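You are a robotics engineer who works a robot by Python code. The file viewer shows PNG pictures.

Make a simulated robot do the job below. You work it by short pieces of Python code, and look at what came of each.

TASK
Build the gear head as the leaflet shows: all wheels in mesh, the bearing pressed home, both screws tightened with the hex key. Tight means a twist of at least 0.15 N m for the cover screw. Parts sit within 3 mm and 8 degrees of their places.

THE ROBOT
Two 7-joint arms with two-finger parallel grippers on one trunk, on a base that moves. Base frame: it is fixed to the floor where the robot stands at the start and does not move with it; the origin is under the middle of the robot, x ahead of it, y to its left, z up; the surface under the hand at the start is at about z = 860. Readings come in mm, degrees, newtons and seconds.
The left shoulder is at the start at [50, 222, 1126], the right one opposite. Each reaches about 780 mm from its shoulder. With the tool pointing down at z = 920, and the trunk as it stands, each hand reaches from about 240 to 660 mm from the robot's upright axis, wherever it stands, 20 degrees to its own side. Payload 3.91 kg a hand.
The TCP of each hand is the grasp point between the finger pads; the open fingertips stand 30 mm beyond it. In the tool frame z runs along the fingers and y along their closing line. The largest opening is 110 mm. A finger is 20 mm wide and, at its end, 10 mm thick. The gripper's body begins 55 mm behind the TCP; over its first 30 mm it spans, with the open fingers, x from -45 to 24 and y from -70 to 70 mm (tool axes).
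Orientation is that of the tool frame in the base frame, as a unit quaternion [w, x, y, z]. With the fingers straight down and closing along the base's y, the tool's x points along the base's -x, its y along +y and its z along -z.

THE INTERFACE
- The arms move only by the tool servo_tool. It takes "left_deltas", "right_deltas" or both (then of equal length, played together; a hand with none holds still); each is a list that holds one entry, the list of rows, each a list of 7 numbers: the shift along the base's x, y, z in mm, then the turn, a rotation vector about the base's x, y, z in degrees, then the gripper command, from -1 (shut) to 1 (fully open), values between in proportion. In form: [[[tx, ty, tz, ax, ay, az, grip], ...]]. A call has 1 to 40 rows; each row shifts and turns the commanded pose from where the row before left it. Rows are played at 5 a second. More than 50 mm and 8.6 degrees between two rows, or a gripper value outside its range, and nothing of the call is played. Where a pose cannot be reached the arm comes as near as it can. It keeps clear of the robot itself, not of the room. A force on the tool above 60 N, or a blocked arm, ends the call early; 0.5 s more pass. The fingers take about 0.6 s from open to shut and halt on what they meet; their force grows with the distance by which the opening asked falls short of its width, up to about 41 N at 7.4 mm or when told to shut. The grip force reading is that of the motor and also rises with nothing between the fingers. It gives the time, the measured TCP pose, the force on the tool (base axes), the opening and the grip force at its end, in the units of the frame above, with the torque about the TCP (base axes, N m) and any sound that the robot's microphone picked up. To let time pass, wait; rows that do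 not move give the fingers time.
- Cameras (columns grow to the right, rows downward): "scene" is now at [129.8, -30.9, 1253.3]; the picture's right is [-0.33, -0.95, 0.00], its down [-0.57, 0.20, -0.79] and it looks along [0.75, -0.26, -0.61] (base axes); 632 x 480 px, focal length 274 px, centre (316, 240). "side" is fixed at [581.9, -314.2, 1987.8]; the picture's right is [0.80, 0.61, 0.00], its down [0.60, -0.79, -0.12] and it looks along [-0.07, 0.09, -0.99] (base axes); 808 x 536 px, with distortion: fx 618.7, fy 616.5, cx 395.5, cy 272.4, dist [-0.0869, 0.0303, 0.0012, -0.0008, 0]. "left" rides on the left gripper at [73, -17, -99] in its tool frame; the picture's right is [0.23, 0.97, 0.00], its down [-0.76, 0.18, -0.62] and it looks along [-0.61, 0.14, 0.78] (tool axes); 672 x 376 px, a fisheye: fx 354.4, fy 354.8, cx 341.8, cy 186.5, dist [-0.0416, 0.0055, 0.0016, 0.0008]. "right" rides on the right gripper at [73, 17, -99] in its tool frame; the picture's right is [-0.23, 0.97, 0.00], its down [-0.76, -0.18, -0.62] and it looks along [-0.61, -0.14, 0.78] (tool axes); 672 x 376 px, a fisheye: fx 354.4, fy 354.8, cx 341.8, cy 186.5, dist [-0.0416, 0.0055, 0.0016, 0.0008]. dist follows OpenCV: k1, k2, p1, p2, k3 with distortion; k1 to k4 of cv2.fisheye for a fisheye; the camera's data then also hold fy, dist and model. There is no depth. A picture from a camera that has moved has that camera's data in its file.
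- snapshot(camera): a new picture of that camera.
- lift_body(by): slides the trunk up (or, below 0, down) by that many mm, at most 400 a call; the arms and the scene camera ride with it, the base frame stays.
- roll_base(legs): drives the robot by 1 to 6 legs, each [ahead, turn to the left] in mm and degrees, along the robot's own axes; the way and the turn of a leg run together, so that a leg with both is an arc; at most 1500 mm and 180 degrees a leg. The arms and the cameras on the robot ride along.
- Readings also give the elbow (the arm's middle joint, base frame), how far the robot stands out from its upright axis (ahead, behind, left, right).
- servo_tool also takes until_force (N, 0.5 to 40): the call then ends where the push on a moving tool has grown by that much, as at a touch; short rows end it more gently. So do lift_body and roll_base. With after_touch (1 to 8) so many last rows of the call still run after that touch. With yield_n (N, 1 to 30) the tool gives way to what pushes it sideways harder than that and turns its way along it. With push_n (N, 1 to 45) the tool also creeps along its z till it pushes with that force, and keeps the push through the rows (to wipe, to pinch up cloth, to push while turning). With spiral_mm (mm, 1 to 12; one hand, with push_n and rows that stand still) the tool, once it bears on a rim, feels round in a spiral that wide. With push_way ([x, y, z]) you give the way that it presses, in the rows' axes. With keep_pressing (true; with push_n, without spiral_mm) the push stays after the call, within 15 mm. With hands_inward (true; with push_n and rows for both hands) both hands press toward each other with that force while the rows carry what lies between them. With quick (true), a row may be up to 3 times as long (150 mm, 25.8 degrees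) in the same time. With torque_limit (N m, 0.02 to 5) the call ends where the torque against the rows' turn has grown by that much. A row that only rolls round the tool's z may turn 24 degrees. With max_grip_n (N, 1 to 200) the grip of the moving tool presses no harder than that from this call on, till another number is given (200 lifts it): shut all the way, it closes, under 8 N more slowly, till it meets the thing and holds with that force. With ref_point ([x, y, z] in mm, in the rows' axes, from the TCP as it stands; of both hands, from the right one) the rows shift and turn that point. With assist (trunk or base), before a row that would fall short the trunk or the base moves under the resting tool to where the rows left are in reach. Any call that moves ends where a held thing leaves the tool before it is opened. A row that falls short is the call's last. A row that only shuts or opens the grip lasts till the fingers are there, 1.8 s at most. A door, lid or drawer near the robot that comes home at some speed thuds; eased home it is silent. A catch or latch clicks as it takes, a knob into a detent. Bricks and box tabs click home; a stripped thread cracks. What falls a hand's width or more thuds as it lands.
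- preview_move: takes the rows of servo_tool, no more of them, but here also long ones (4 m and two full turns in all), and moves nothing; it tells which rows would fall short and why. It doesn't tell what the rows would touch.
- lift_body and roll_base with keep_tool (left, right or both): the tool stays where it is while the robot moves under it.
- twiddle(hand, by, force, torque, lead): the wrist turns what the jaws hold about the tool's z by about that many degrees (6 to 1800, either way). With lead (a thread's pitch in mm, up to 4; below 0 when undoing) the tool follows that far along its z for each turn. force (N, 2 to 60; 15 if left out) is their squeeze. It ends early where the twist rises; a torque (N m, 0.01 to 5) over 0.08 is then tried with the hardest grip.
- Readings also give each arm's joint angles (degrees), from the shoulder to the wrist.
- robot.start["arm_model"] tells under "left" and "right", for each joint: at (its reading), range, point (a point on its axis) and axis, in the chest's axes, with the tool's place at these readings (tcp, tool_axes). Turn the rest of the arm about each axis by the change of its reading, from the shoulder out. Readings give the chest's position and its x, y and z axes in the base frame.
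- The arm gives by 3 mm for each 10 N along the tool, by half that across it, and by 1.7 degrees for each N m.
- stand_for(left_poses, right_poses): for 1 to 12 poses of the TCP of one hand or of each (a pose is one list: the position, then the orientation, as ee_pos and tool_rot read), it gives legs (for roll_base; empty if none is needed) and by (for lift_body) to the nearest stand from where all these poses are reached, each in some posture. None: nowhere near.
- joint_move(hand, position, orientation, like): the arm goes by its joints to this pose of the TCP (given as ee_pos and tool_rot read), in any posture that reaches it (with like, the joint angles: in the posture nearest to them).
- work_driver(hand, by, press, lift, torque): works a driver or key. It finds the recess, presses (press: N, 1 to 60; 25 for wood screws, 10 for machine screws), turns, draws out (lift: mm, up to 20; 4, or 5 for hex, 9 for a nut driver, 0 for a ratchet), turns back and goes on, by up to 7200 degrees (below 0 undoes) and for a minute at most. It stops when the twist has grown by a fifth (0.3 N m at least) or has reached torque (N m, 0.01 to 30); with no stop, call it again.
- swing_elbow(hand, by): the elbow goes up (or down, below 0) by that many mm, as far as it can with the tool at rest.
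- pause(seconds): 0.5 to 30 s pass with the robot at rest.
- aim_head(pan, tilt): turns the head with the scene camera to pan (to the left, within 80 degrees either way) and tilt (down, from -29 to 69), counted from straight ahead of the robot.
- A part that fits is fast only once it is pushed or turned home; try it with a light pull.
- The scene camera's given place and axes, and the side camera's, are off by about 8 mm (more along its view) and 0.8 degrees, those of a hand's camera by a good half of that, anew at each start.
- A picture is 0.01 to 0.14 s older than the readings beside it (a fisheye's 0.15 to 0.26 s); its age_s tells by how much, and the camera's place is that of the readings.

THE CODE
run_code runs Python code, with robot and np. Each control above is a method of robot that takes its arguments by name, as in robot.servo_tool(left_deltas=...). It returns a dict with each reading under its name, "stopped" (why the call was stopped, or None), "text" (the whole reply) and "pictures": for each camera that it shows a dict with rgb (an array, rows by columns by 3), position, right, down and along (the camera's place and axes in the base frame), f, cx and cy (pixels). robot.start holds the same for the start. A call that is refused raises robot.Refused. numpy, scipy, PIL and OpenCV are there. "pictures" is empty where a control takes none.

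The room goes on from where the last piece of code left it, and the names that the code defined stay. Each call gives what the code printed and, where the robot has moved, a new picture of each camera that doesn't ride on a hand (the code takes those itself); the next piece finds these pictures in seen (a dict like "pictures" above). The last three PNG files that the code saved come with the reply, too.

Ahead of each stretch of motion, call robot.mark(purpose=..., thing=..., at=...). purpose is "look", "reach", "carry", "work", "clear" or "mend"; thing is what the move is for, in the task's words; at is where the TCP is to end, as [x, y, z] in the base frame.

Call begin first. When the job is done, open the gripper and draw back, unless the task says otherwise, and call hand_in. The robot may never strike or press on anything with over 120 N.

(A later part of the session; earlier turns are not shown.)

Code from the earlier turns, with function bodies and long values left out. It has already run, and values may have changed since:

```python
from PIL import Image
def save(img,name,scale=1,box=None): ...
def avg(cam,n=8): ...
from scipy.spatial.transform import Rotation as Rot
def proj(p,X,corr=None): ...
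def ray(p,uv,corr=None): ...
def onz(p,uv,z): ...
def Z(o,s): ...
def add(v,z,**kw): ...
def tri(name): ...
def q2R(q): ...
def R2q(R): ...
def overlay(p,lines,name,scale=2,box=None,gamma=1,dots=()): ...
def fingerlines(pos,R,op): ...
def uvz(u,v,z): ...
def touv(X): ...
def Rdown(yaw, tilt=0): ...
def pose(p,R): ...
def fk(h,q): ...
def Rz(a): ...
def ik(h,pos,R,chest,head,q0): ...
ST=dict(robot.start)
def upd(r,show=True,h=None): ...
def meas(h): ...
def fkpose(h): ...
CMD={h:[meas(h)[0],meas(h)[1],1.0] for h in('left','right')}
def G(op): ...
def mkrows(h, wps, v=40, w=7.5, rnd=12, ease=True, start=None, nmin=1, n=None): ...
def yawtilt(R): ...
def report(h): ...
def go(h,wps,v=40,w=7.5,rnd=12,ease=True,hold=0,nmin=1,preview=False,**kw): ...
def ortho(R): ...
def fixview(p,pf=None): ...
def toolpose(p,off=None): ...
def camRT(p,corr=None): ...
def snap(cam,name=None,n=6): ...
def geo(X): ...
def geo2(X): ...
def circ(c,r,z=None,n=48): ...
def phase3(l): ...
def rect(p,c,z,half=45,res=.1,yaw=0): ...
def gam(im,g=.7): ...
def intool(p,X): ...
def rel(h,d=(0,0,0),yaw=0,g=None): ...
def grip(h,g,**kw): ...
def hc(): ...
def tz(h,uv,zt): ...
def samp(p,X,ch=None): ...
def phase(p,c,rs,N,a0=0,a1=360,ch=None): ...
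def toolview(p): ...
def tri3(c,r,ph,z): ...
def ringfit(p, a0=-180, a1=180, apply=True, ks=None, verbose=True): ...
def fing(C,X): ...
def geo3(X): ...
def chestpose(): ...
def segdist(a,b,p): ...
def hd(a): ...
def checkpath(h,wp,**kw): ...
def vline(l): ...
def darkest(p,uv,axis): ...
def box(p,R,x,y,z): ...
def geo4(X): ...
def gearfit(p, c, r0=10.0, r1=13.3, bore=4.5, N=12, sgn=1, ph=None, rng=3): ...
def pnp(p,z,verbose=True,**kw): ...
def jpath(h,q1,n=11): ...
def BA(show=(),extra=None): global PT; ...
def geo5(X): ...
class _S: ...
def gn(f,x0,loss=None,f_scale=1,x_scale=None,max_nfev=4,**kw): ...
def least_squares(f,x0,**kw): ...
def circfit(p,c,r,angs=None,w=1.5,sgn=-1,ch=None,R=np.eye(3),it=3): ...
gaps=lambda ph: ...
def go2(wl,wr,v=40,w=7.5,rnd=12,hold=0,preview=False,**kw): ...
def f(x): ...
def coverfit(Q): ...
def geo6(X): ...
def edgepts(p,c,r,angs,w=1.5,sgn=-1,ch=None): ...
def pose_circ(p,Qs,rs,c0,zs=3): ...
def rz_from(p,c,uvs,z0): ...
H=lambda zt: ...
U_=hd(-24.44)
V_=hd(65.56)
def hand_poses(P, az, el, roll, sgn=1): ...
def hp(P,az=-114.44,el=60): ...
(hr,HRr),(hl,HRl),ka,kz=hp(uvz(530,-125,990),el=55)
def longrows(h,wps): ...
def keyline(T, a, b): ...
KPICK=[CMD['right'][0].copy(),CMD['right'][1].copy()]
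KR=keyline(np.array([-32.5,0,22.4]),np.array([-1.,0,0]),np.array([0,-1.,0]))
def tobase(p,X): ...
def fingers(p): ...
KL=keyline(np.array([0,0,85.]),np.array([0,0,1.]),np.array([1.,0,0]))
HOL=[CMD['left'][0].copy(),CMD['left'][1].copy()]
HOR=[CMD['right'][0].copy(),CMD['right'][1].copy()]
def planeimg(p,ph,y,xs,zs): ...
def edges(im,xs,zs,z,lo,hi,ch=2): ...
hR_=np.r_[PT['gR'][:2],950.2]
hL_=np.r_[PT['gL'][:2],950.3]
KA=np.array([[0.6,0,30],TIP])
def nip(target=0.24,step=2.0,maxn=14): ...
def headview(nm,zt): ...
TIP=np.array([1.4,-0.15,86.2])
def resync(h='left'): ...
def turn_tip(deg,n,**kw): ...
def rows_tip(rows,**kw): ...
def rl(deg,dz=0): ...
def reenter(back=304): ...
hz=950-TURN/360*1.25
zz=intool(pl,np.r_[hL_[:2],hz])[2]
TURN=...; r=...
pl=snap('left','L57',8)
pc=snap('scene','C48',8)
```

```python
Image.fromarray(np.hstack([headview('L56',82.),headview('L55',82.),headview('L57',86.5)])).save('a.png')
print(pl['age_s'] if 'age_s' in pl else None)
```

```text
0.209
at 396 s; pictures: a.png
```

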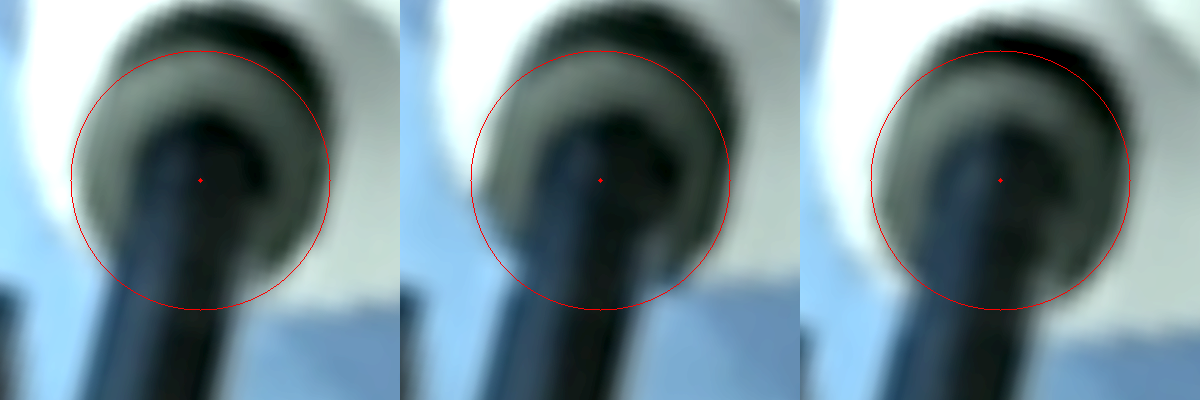

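```python
sh=CMD['left'][1]@np.array([-0.6,0,0])
r=rows_tip([[sh[0],sh[1],0,0,0,-2,-1],rl(2),rl(4)]+[rl(8)]*8,push_n=4,torque_limit=0.14)
print(CMD['left'][0])
if not r['stopped'] and CMD['left'][0][2]<1028.5:
    r=rows_tip([rl(8)]*29,push_n=5,torque_limit=0.14)
print(TURN,CMD['left'][0],yawtilt(meas('left')[1]))
pl=snap('left','L58',8); pc=snap('scene','C49',8)
overlay(pl,[circ(hL_,6.5,943.8),tobase(pl,KA)],'a.png',4,box=(190,0,510,240),gamma=.6)
overlay(pc,[circ(hL_,6.5,943.8),tobase(pl,KA),circ(hR_,6.5,943.8)],'b.png',11,box=(250,170,370,260),gamma=.7)
```

```text
clock: 398.6 | left_ee_pos: [563.6, -158.1, 1026.6] | left_tool_rot: [0.002, 0.441, 0.898, 0.001] | left_wrist_force: [0.4, 0.0, 2.2] | left_wrist_torque: [-0.02, 0.02, 0.01] | left_opening: 5.4 | left_gripper_force: 41.2 | left_joint angles: [108.8, 48.2, -91.9, 124.7, 107.0, -93.0, 74.5] | left joints allow a turn about the tool's z of: [250.0, -100.0] | robot x, y, heading: [229.4, 0.1, -49.9] | chest position: [226.8, -0.2, 1127.9]
[ 563.36 -158.28 1026.39]
clock: 401.3 | left_ee_pos: [561.2, -157.6, 1027.7] | left_tool_rot: [0.001, 0.891, 0.453, 0.002] | left_wrist_force: [0.6, -0.3, 0.5] | left_wrist_torque: [-0.02, -0.04, -0.02] | left_opening: 5.3 | left_gripper_force: 40.7 | left_joint angles: [101.4, 47.9, -83.6, 124.8, 104.7, -97.9, 2.3] | left joints allow a turn about the tool's z of: [170.0, -170.0] | robot x, y, heading: [229.4, 0.1, -50.0] | chest position: [227.0, -0.2, 1127.8] | stopped in row 11 (left hand): the torque grew by the amount asked; the commanded pose is now the measured one
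1475 [ 561.72 -157.97 1026.83] (np.float64(-126.10111249488618), array([0.26, 0.  ]))
at 401 s; pictures: scene, side, a.png, b.png
```

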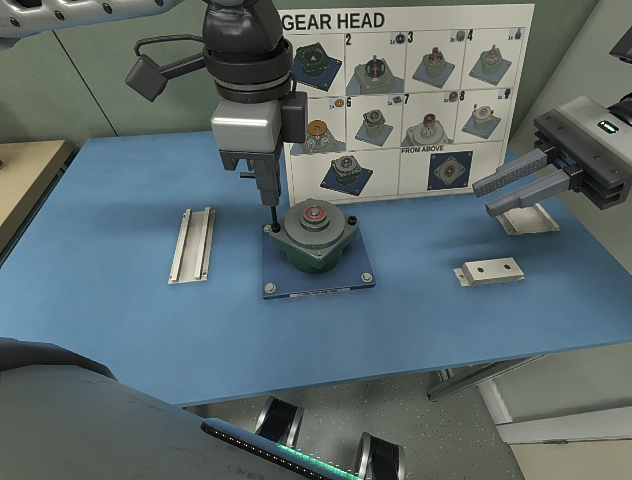

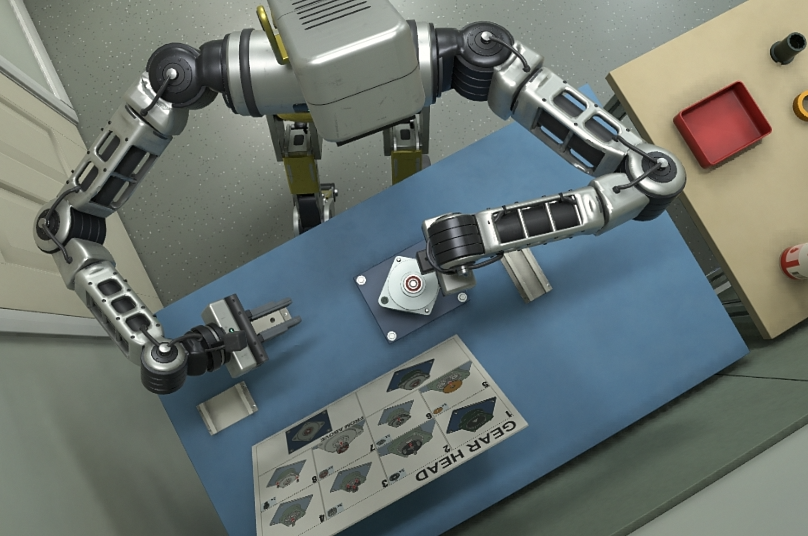

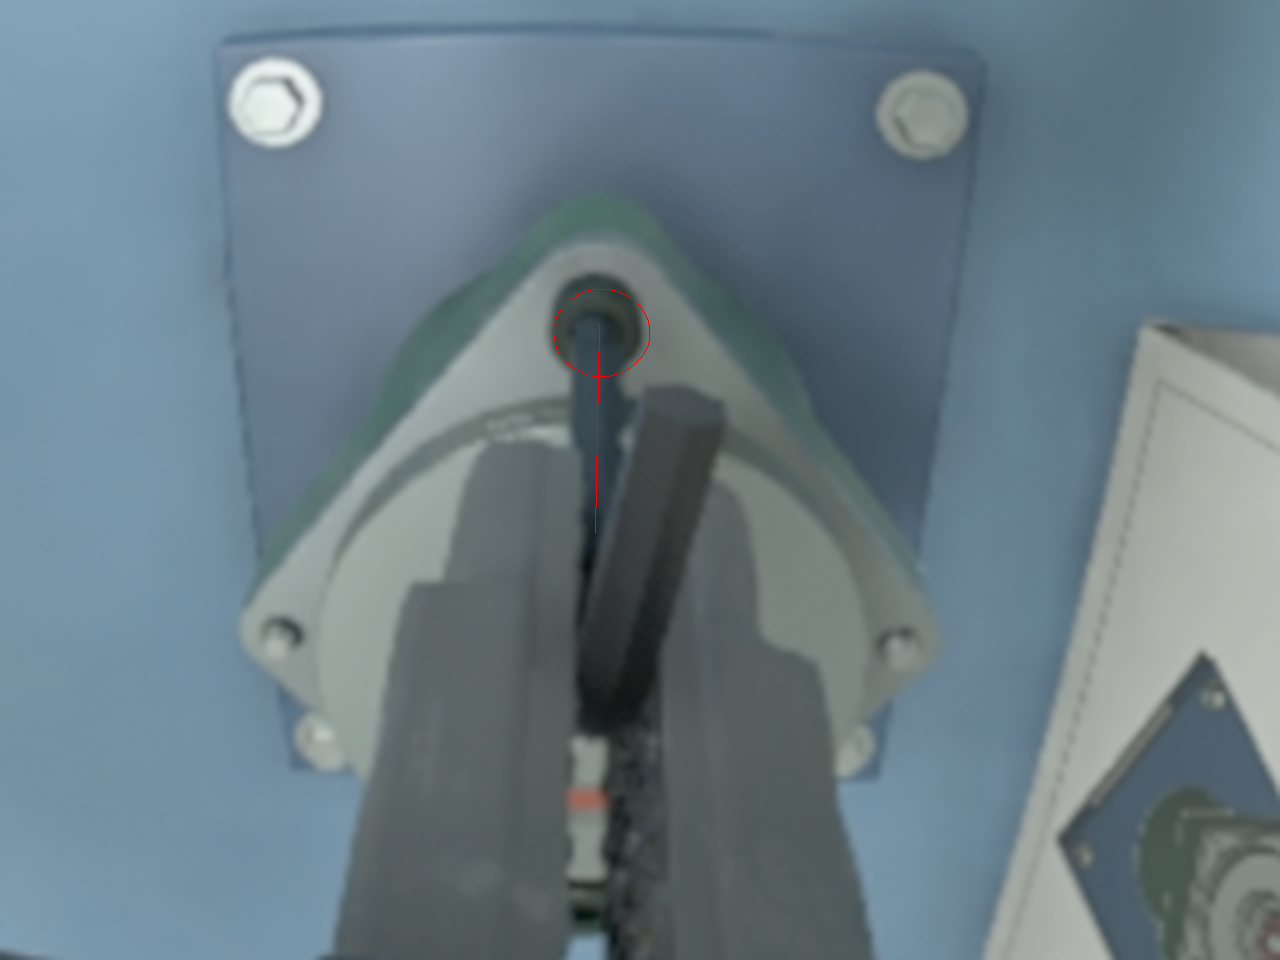

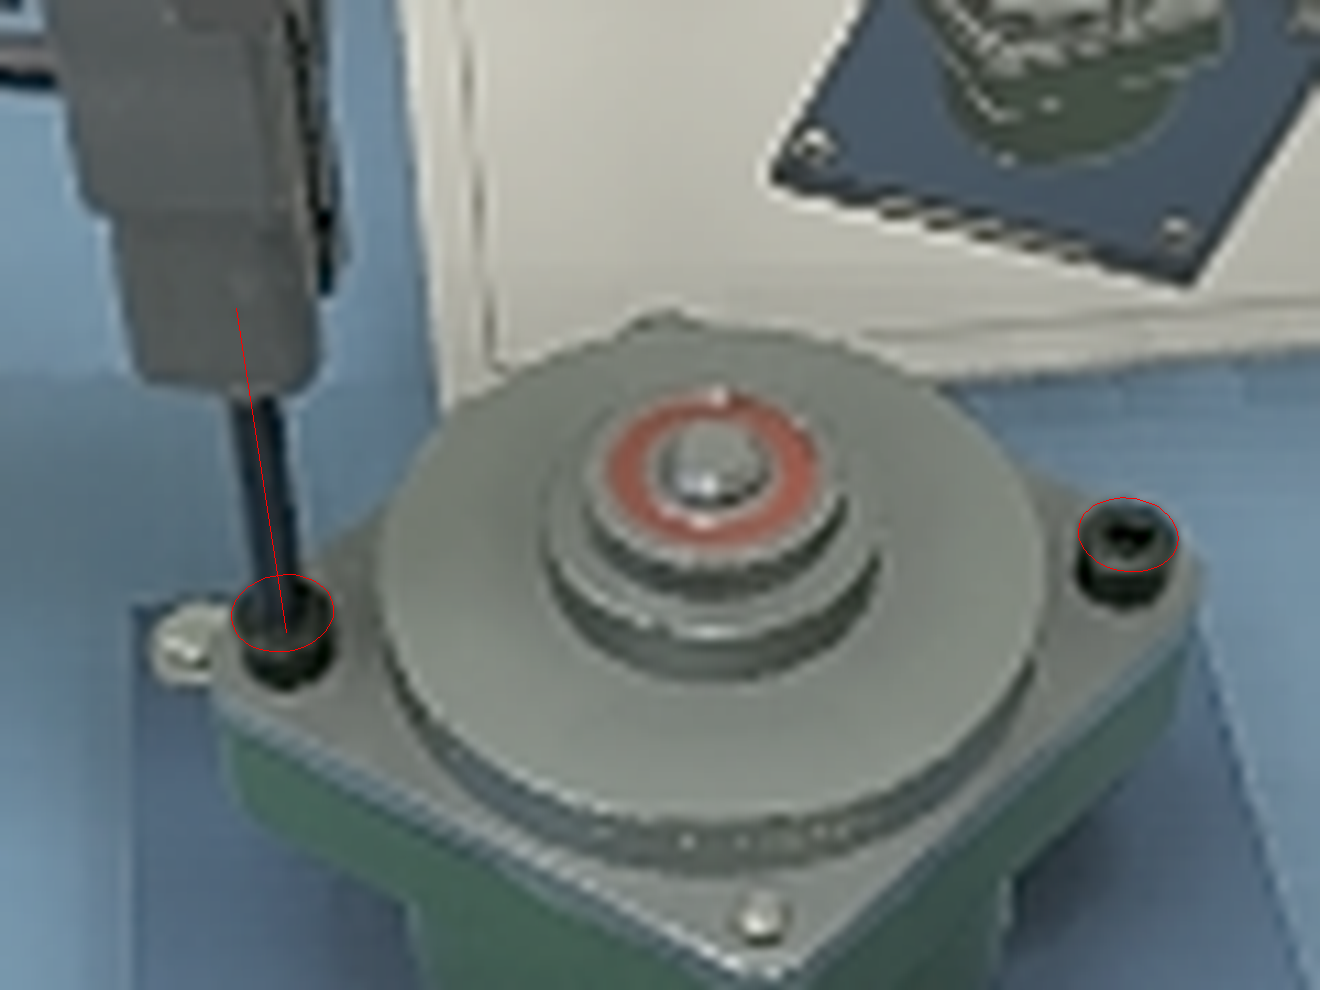

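```python
lg=nip(target=0.25,step=2.0,maxn=16)
r=upd(robot.pause(seconds=0.5),h='left')
pl=snap('left','L59',8)
overlay(pl,[circ(hL_,6.5,943.8),tobase(pl,KA)],'a.png',4,box=(190,0,510,240),gamma=.6)
```

```text
0 401.8 tq 0.03 [-0.7, 0.0, 5.1] [0.05, -0.01, 0.03] 5.3 0.3 None []
1 402.3 tq 0.02 [0.4, 0.7, 4.5] [0.06, -0.02, 0.02] 5.3 -1.3 None []
2 402.8 tq 0.22 [-0.2, 1.1, 5.1] [0.01, 0.05, 0.22] 5.3 -2.9 None []
3 403.2 tq 0.33 [1.2, 2.8, 5.4] [-0.05, 0.03, 0.33] 5.3 -4.8 None []
clock: 403.7 | left_ee_pos: [561.2, -157.3, 1027.7] | left_tool_rot: [0.003, 0.919, 0.395, 0.002] | left_wrist_force: [1.8, 3.3, 5.8] | left_mean force: [1.9, 2.87, 5.29] | left_wrist_torque: [0.01, 0.02, 0.27] | left_opening: 5.3 | left_gripper_force: 40.9 | left_joint angles: [100.7, 47.9, -82.8, 125.0, 104.3, -98.2, -4.9] | robot x, y, heading: [229.4, 0.2, -49.9] | chest position: [227.0, 0.3, 1127.9]
at 404 s; pictures: scene, side, a.png
```

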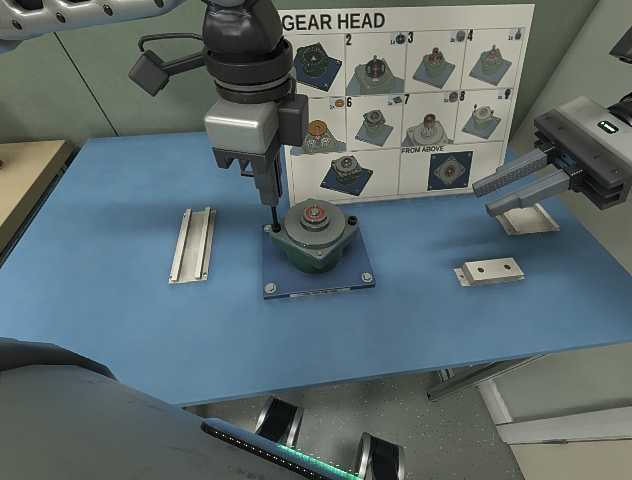

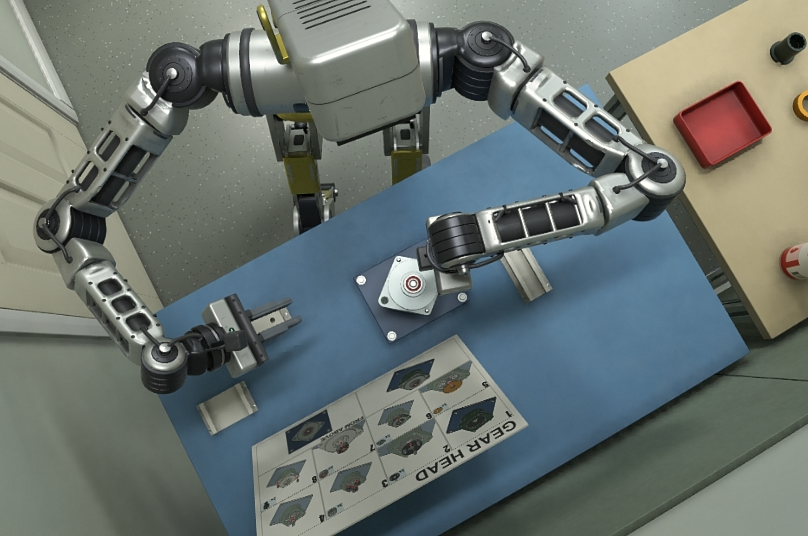

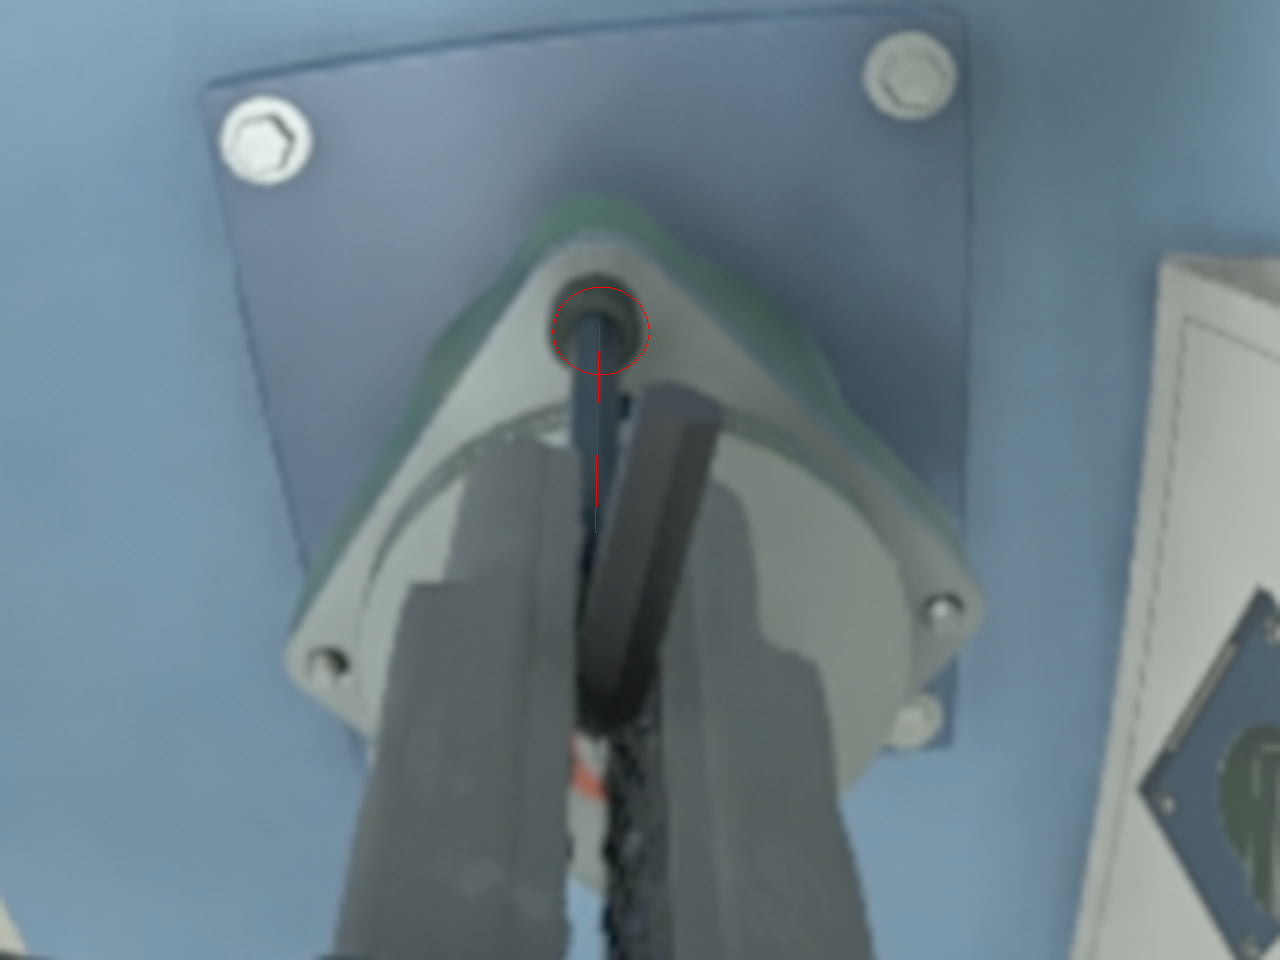

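```python
robot.mark(purpose='carry',thing='hex key, back to the right hand',at=[float(x) for x in HOL[0]])
c=CMD['left'][0].copy(); Rc=CMD['left'][1]
go('left',[(c+[0.3,0.5,1.6],Rz(5.5)@Rc,None),(c+[0.3,0.5,14],None,None)],v=5,w=5,rnd=0,ease=False)
f=np.linalg.norm(ST['left_wrist_force']); print('force',f)
if f<3:
    def slerp(A,B,t): return Rot.from_rotvec(t*Rot.from_matrix(B@A.T).as_rotvec()).as_matrix()@A
    R1=CMD['left'][1]
    wp=[(c+[0,0,38]-12*U_-10*V_,slerp(R1,HOL[1],.14),None),(uvz(535,-10,1066),slerp(R1,HOL[1],.7),None),(HOL[0],HOL[1],None)]
    go('left',wp,v=25,w=8.2,rnd=6,hold=2)
pr=snap('right','R41',8); pl=snap('left','L60',8); pc=snap('scene','C50',8)
overlay(toolview(pr),[KR+[0,0,45]],'a.png',6,box=(200,0,400,170),gamma=.7)
overlay(pl,[circ(hL_,6.5,943.8),circ(hR_,6.5,943.8)],'b.png',2,gamma=.6)
overlay(pc,[circ(hL_,6.5,943.8),circ(hR_,6.5,943.8)],'c.png',11,box=(250,180,370,280),gamma=.7)
```

```text
clock: 404.7 | left_ee_pos: [564.0, -157.3, 1039.2] | left_tool_rot: [0.0, 0.9, 0.435, 0.001] | left_wrist_force: [0.6, -0.2, -0.1] | left_wrist_torque: [0.01, -0.04, -0.02] | left_opening: 5.3 | left_gripper_force: 40.7 | left_joint angles: [102.1, 47.6, -81.9, 123.9, 106.4, -99.4, -0.2] | left joints allow a turn about the tool's z of: [170.0, -180.0] | robot x, y, heading: [229.4, 0.1, -49.9] | chest position: [227.0, -0.2, 1127.9]
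  cmd [ 562.02 -157.47 1039.23] meas-cmd [ 1.98  0.17 -0.03] fk-cmd [ 0.18 -1.04 -0.98] rot [ 0.05 -0.1   0.19] yaw -128.41
force 0.6403124237432849
clock: 408.8 | left_ee_pos: [445.7, -303.5, 1034.8] | left_tool_rot: [-0.066, 0.203, 0.932, -0.292] | left_wrist_force: [-0.1, -1.0, -0.3] | left_mean force: [-0.18, -0.13, -0.56] | left_wrist_torque: [0.03, 0.0, 0.03] | left_opening: 5.3 | left_gripper_force: 40.7 | left_joint angles: [103.8, 30.9, -91.1, 121.1, 86.8, -57.9, 120.4] | left joints allow a turn about the tool's z of: [290.0, -50.0] | robot x, y, heading: [229.4, 0.1, -49.9] | chest position: [226.9, -0.1, 1127.7]
  cmd [ 444.04 -304.54 1035.11] meas-cmd [ 1.66  1.04 -0.31] fk-cmd [ 0.79  0.   -0.73] rot [ 0.24  0.17 -0.22] yaw -24.48
at 409 s; pictures: scene, side, a.png, b.png, c.png
```

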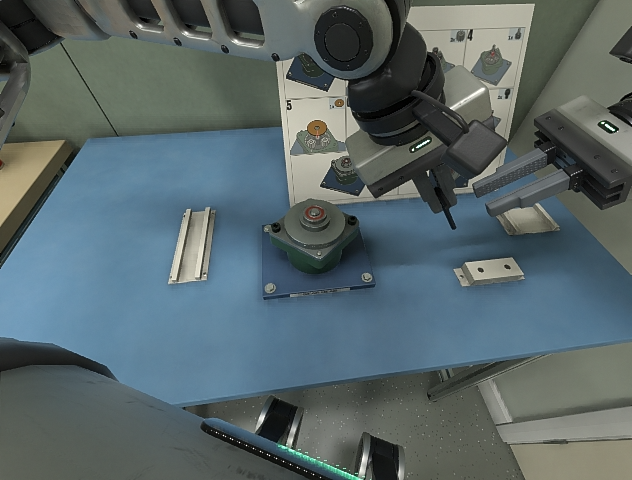

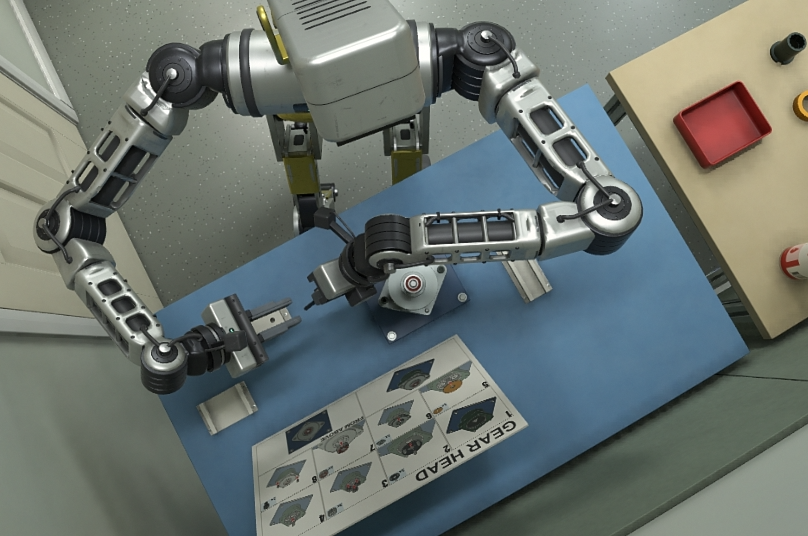

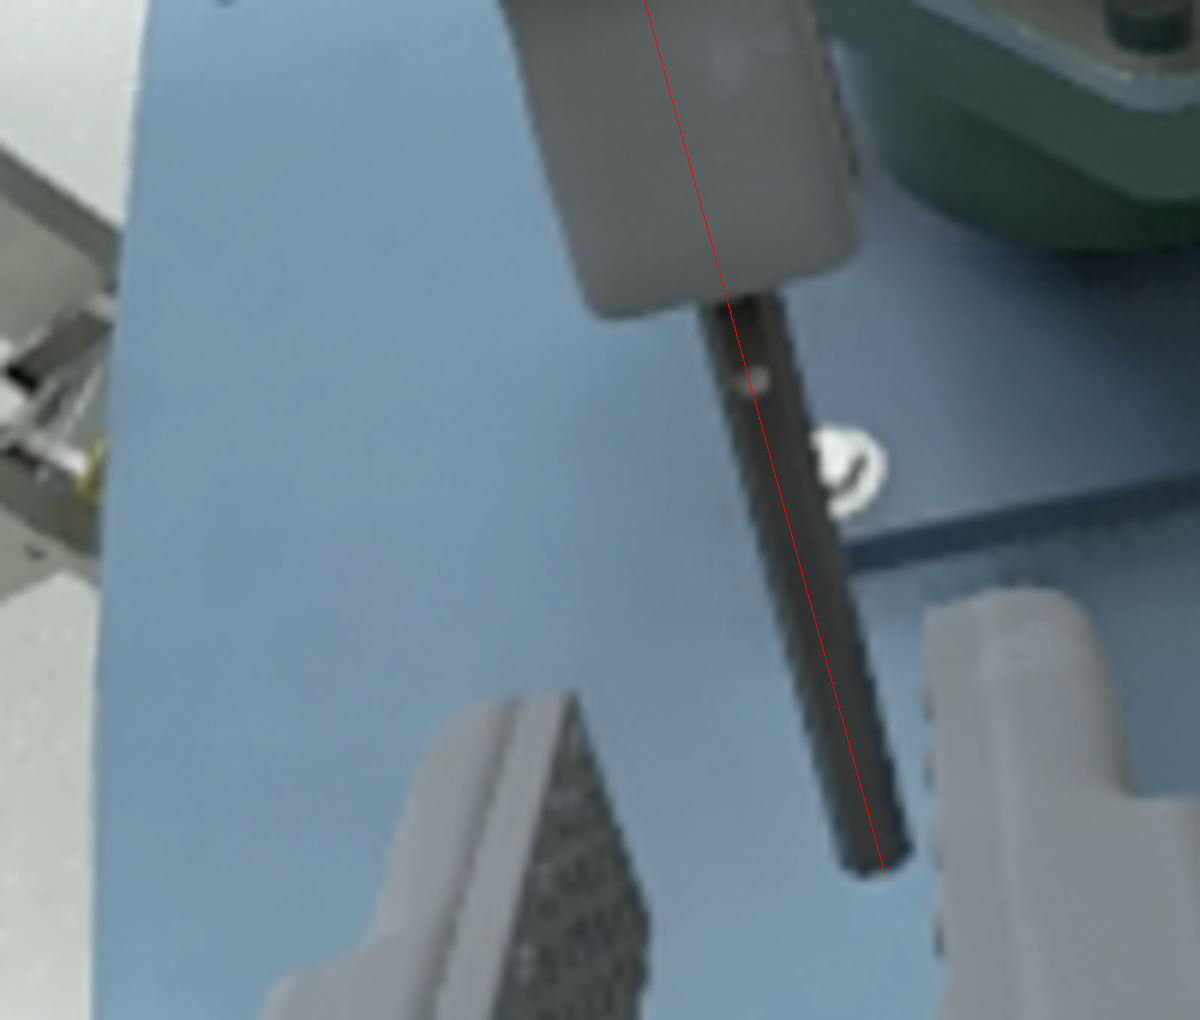

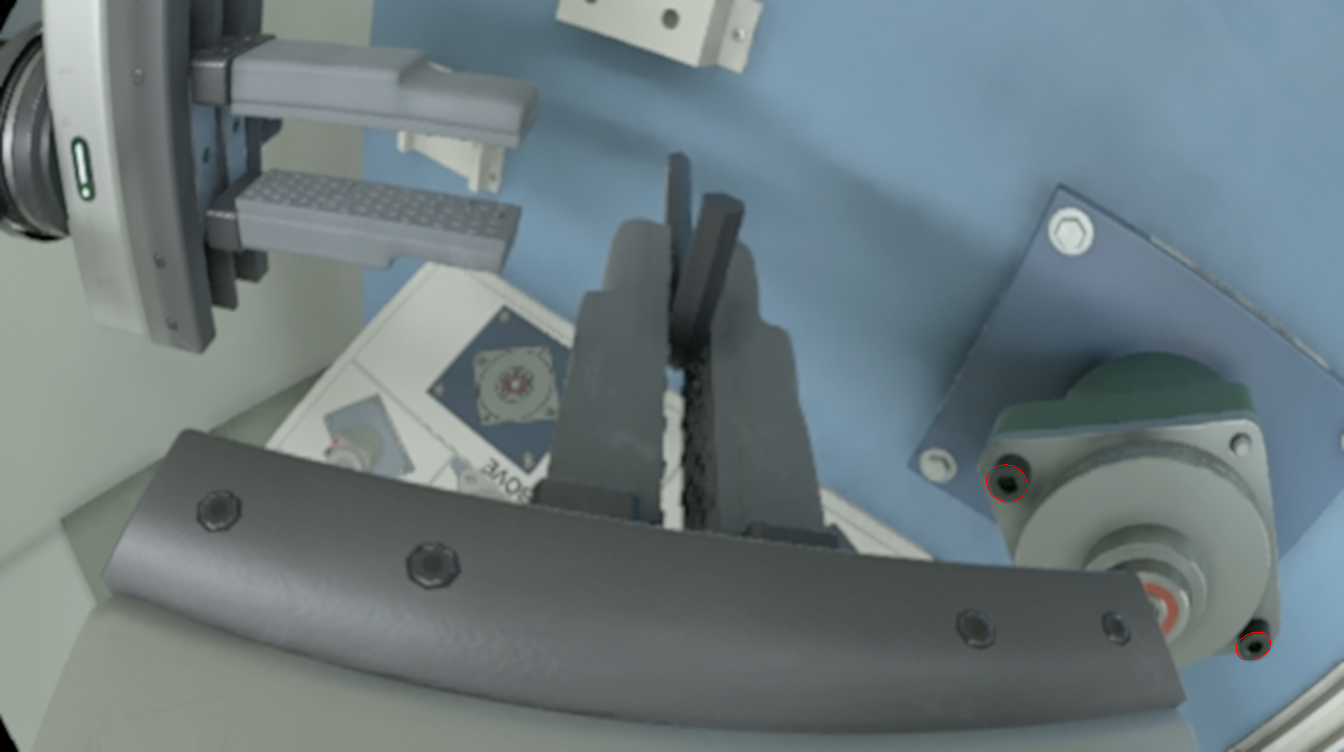

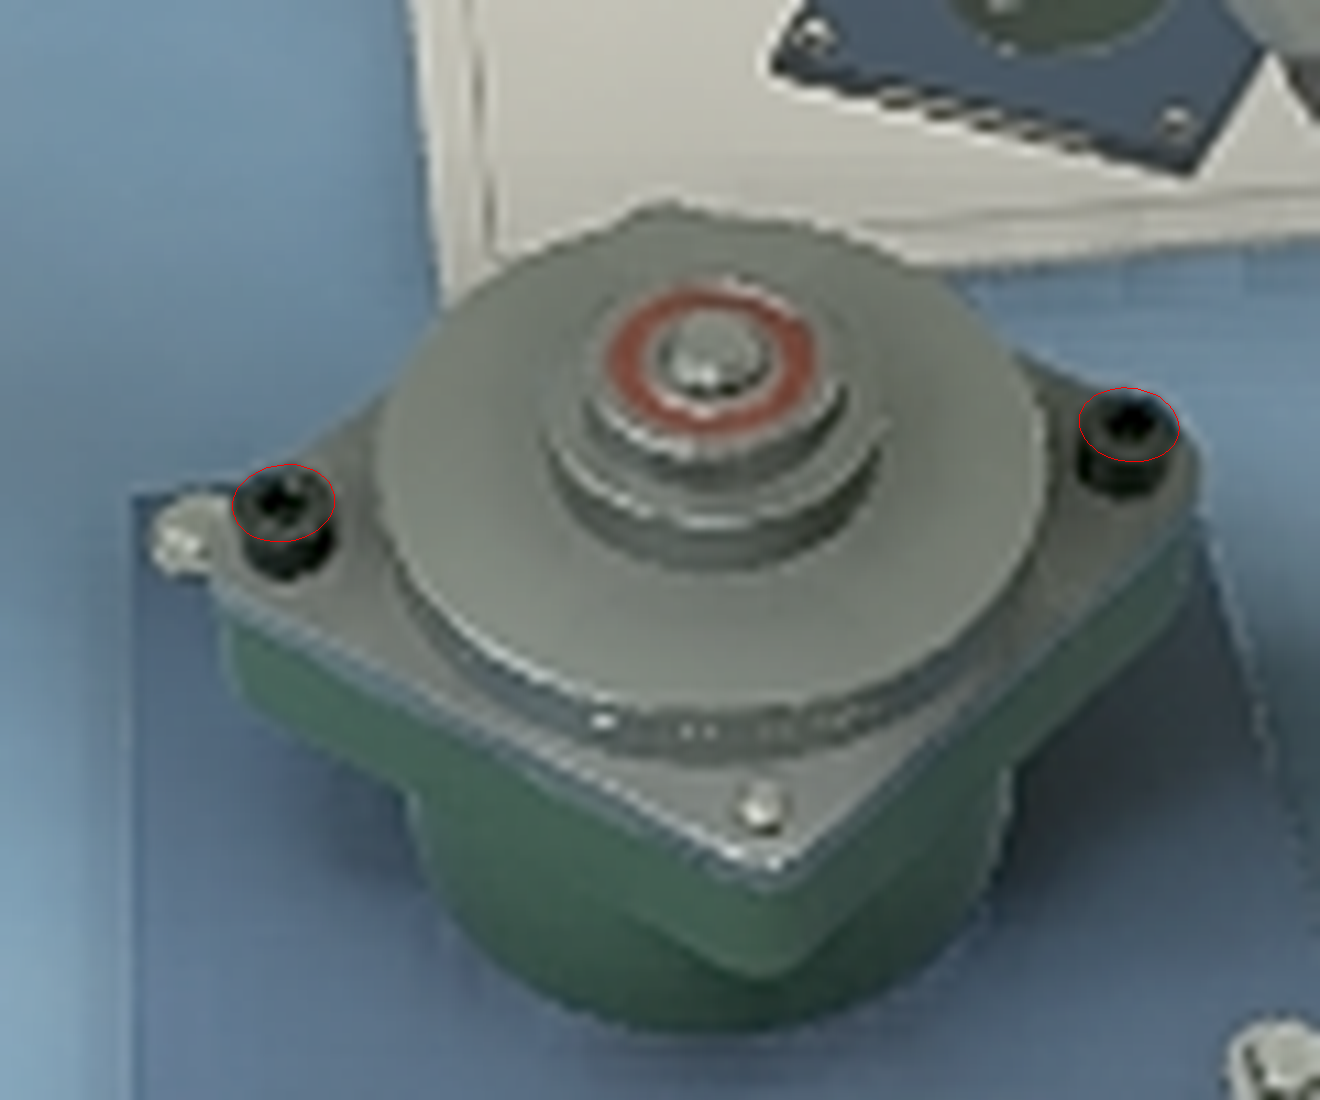

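```python
Rr=Rot.from_rotvec(np.radians(1.1)*HOR[1][:,2]).as_matrix()@HOR[1]
tgt=HOR[0]+HOR[1]@np.array([1.0,-0.3,0.3])
robot.mark(purpose='reach',thing='hex key',at=[float(x) for x in tgt])
go('right',[(tgt,Rr,G(16))],v=16,hold=2)
pr=snap('right','R42',8); pl=snap('left','L61',8)
overlay(toolview(pr),[KR],'a.png',5,box=(180,0,420,160),gamma=.7)
overlay(toolview(pl),[KL],'b.png',5,box=(220,40,460,220),gamma=.6)
```

```text
clock: 410.2 | right_ee_pos: [423.3, -349.6, 1003.4] | right_tool_rot: [-0.256, 0.75, 0.47, 0.388] | right_wrist_force: [-0.1, 0.2, 0.1] | right_mean force: [0.37, -0.13, 0.04] | right_wrist_torque: [0.01, -0.02, -0.01] | right_opening: 15.9 | right_gripper_force: 0.1 | right_joint angles: [67.6, 44.0, -62.7, 98.9, -54.3, 78.9, -63.9] | right joints allow a turn about the tool's z of: [280.0, -110.0] | robot x, y, heading: [229.4, 0.1, -49.9] | chest position: [227.0, -0.2, 1127.7]
  cmd [ 423.23 -348.99 1003.55] meas-cmd [ 0.07 -0.61 -0.15] fk-cmd [-0.57 -0.4  -0.7 ] rot [ 0.46  0.01 -0.21] yaw -115.27
at 410 s; pictures: scene, side, a.png, b.png
```

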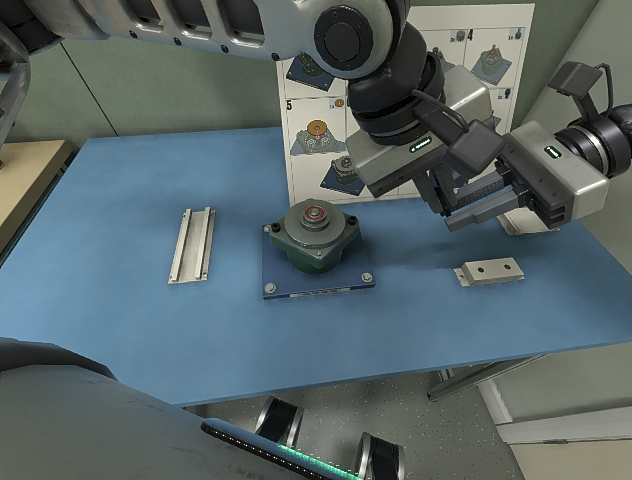

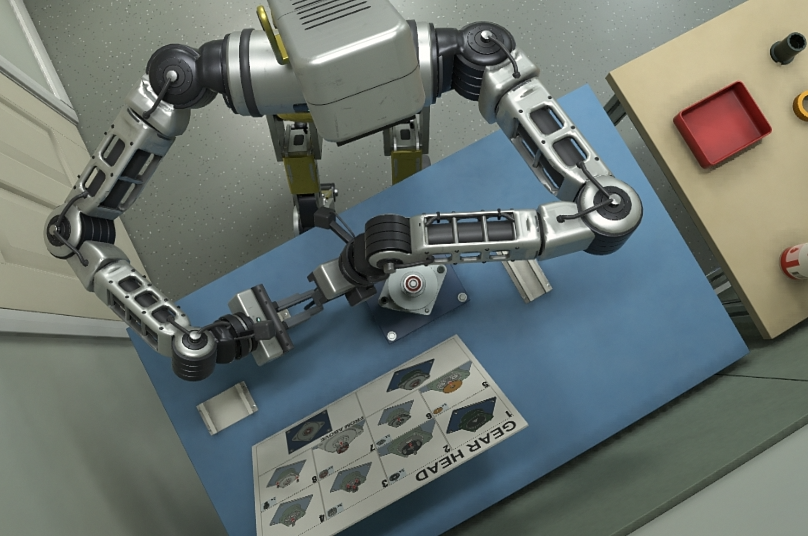

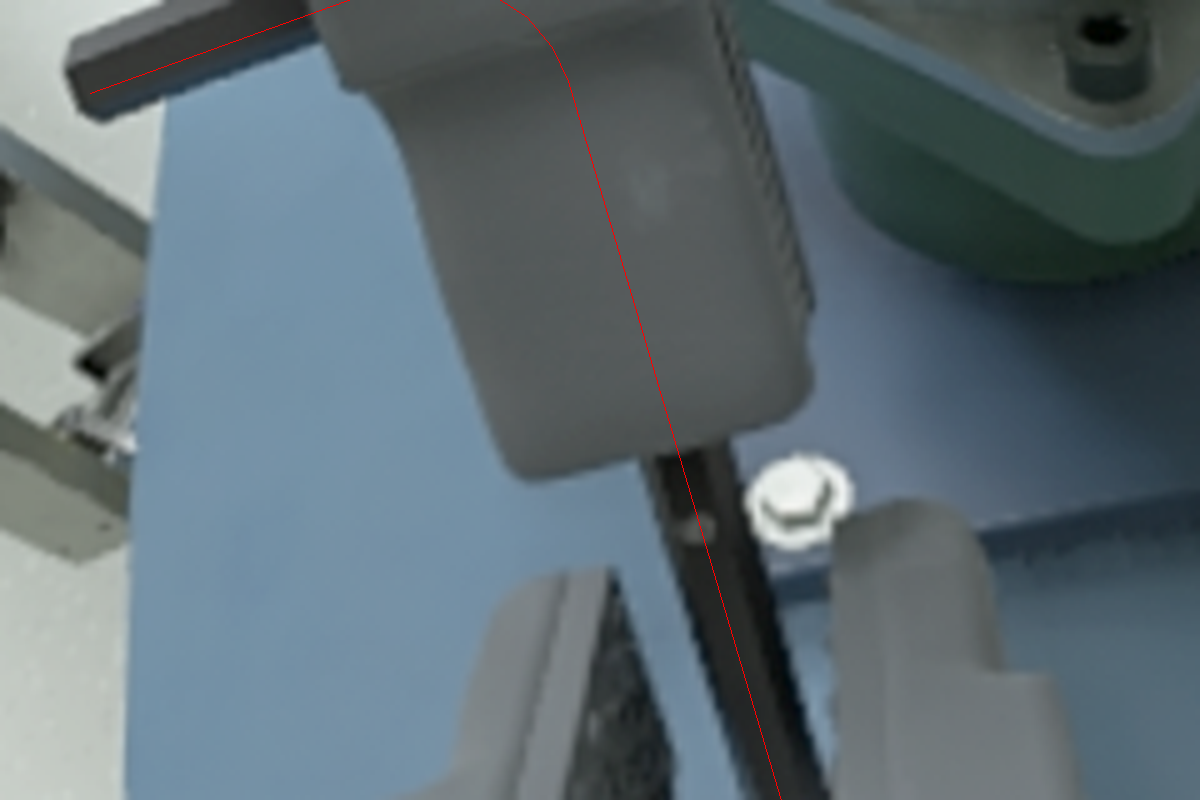

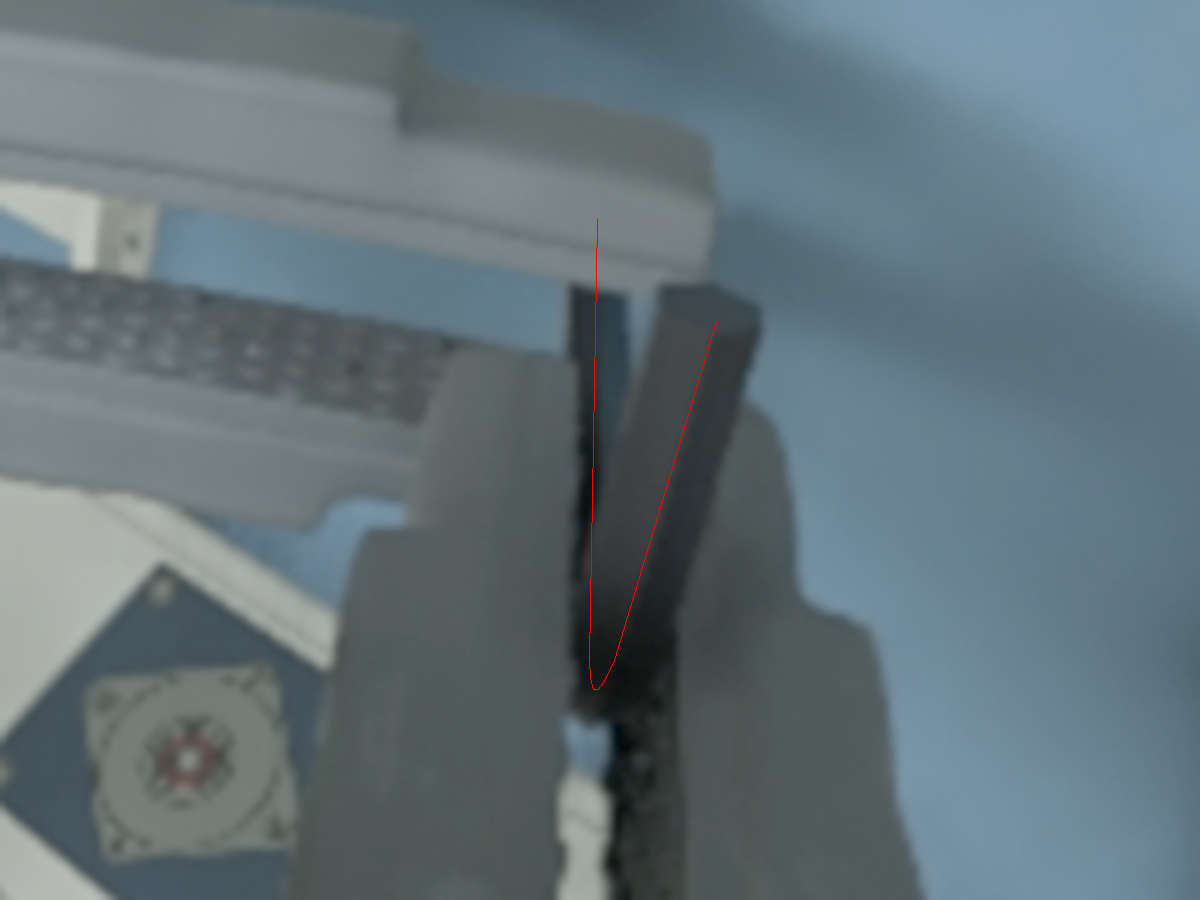

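```python
grip('right',-1,max_grip_n=25)
if 4.5<ST['right_opening']<7.5:
    pre=CMD['left'][0]-ka*52
    robot.mark(purpose='clear',thing='hex key',at=[float(x) for x in pre])
    grip('left',G(22))
    go('left',[(pre,None,G(30))],v=25)
    pr=snap('right','R43',8)
    overlay(toolview(pr),[KR],'a.png',5,box=(180,0,420,160),gamma=.7)
    tgt=KPICK[0]+KPICK[1]@np.array([-1.6,0,0])
    robot.mark(purpose='carry',thing='hex key, back to its rest',at=[float(x) for x in tgt])
    wr=[(uvz(562,-240,975),Rdown(155,0),None),(tgt+[0,0,38],KPICK[1],None),(tgt+[0,0,7],None,None)]
    BC=np.array([540.8,-207.7,963.3])
    wl=[(uvz(565,-10,1050),Rdown(-24.4,0),G(42)),(BC+[0,0,45],None,G(42))]
    if go2(wl,wr,v=30,w=8.2,rnd=6,preview=True):
        go2(wl,wr,v=30,w=8.2,rnd=6,hold=2)
    pr=snap('right','R44',8); pl=snap('left','L62',8)
    overlay(pr,[keyline(uvz(593.6,-307.6,874.3),V_,U_)],'b.png',4,box=(160,0,460,240),gamma=.6,dots=[PT[k] for k in('r2','r4','r5','r6')])
    overlay(pl,[circ(BC,16)],'c.png',2,gamma=.6,dots=[PT['dN'],np.r_[PT['gL'][:2],943.8],np.r_[PT['gR'][:2],943.8]])
```

```text
clock: 411.5 | right_ee_pos: [423.5, -349.6, 1003.3] | right_tool_rot: [-0.255, 0.75, 0.471, 0.388] | right_wrist_force: [0.0, -0.2, 0.2] | right_mean force: [0.05, 0.1, -0.13] | right_wrist_torque: [-0.02, 0.01, -0.02] | right_opening: 6.1 | right_gripper_force: 25.9 | right_joint angles: [67.5, 44.0, -62.7, 98.9, -54.4, 78.9, -64.0] | right joints allow a turn about the tool's z of: [280.0, -110.0] | robot x, y, heading: [229.4, 0.1, -49.9] | chest position: [227.0, -0.2, 1127.7]
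  cmd [ 423.23 -348.99 1003.55] meas-cmd [ 0.27 -0.61 -0.25] fk-cmd [-0.65 -0.4  -1.54] rot [ 0.33 -0.07 -0.17] yaw -115.23
clock: 412.1 | left_ee_pos: [445.6, -303.4, 1034.9] | left_tool_rot: [-0.066, 0.199, 0.933, -0.292] | left_wrist_force: [0.2, -0.1, 0.2] | left_mean force: [-0.16, 0.33, 0.01] | left_wrist_torque: [0.03, 0.01, 0.01] | left_opening: 22.4 | left_gripper_force: 0.0 | left_joint angles: [103.9, 30.8, -91.1, 121.2, 86.6, -58.0, 121.1] | left joints allow a turn about the tool's z of: [290.0, -50.0] | robot x, y, heading: [229.4, 0.1, -49.9] | chest position: [227.0, -0.2, 1127.7]
  cmd [ 444.04 -304.54 1035.11] meas-cmd [ 1.56  1.14 -0.21] fk-cmd [ 0.46  0.03 -0.46] rot [0.31 0.3  0.23] yaw -23.93
clock: 413.4 | left_ee_pos: [459.1, -277.3, 1078.6] | left_tool_rot: [-0.067, 0.199, 0.933, -0.292] | left_wrist_force: [-0.4, 0.1, 0.5] | left_wrist_torque: [-0.02, -0.01, -0.01] | left_opening: 30.4 | left_gripper_force: 0.0 | left_joint angles: [107.8, 36.5, -85.8, 123.8, 95.1, -62.5, 117.7] | left joints allow a turn about the tool's z of: [290.0, -50.0] | robot x, y, heading: [229.4, 0.1, -49.9] | chest position: [227.0, -0.2, 1127.7]
  cmd [ 456.38 -277.39 1077.71] meas-cmd [2.72 0.09 0.89] fk-cmd [ 1.58 -0.16 -0.28] rot [0.33 0.4  0.2 ] yaw -23.89
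27 every row is in reach
clock: 419.2 | left_ee_pos: [541.0, -207.9, 1007.9] | left_tool_rot: [-0.002, 0.21, 0.978, 0.001] | left_wrist_force: [-0.3, 0.6, 0.3] | left_mean force: [0.53, -0.09, -0.26] | left_wrist_torque: [0.01, -0.03, 0.02] | left_opening: 42.4 | left_gripper_force: 0.1 | left_joint angles: [108.8, 37.2, -97.0, 117.1, 105.7, -87.3, 104.4] | right_ee_pos: [399.5, -555.3, 902.0] | right_tool_rot: [-0.001, -0.537, 0.844, 0.001] | right_wrist_force: [0.3, 0.2, -0.5] | right_mean force: [-0.4, -0.4, -0.05] | right_wrist_torque: [-0.01, -0.05, -0.03] | right_opening: 5.8 | right_gripper_force: 25.3 | right_joint angles: [85.3, 37.3, -89.2, 75.5, -93.0, 87.2, 103.3] | left joints allow a turn about the tool's z of: [280.0, -70.0] | right joints allow a turn about the tool's z of: [70.0, -270.0] | robot x, y, heading: [229.4, 0.1, -49.9] | chest position: [228.1, 1.5, 1129.5]
  cmd [ 540.8 -207.7 1008.3] meas-cmd [ 0.2 -0.2 -0.4] fk-cmd [1.79 1.56 0.77] rot [0.16 0.2  0.16] yaw -24.24
  cmd [ 399.64 -554.54  903.6 ] meas-cmd [-0.14 -0.76 -1.6 ] fk-cmd [0.43 1.3  0.09] rot [ 0.04  0.16 -0.03] yaw 64.93
at 419 s; pictures: scene, side, a.png, b.png, c.png
```

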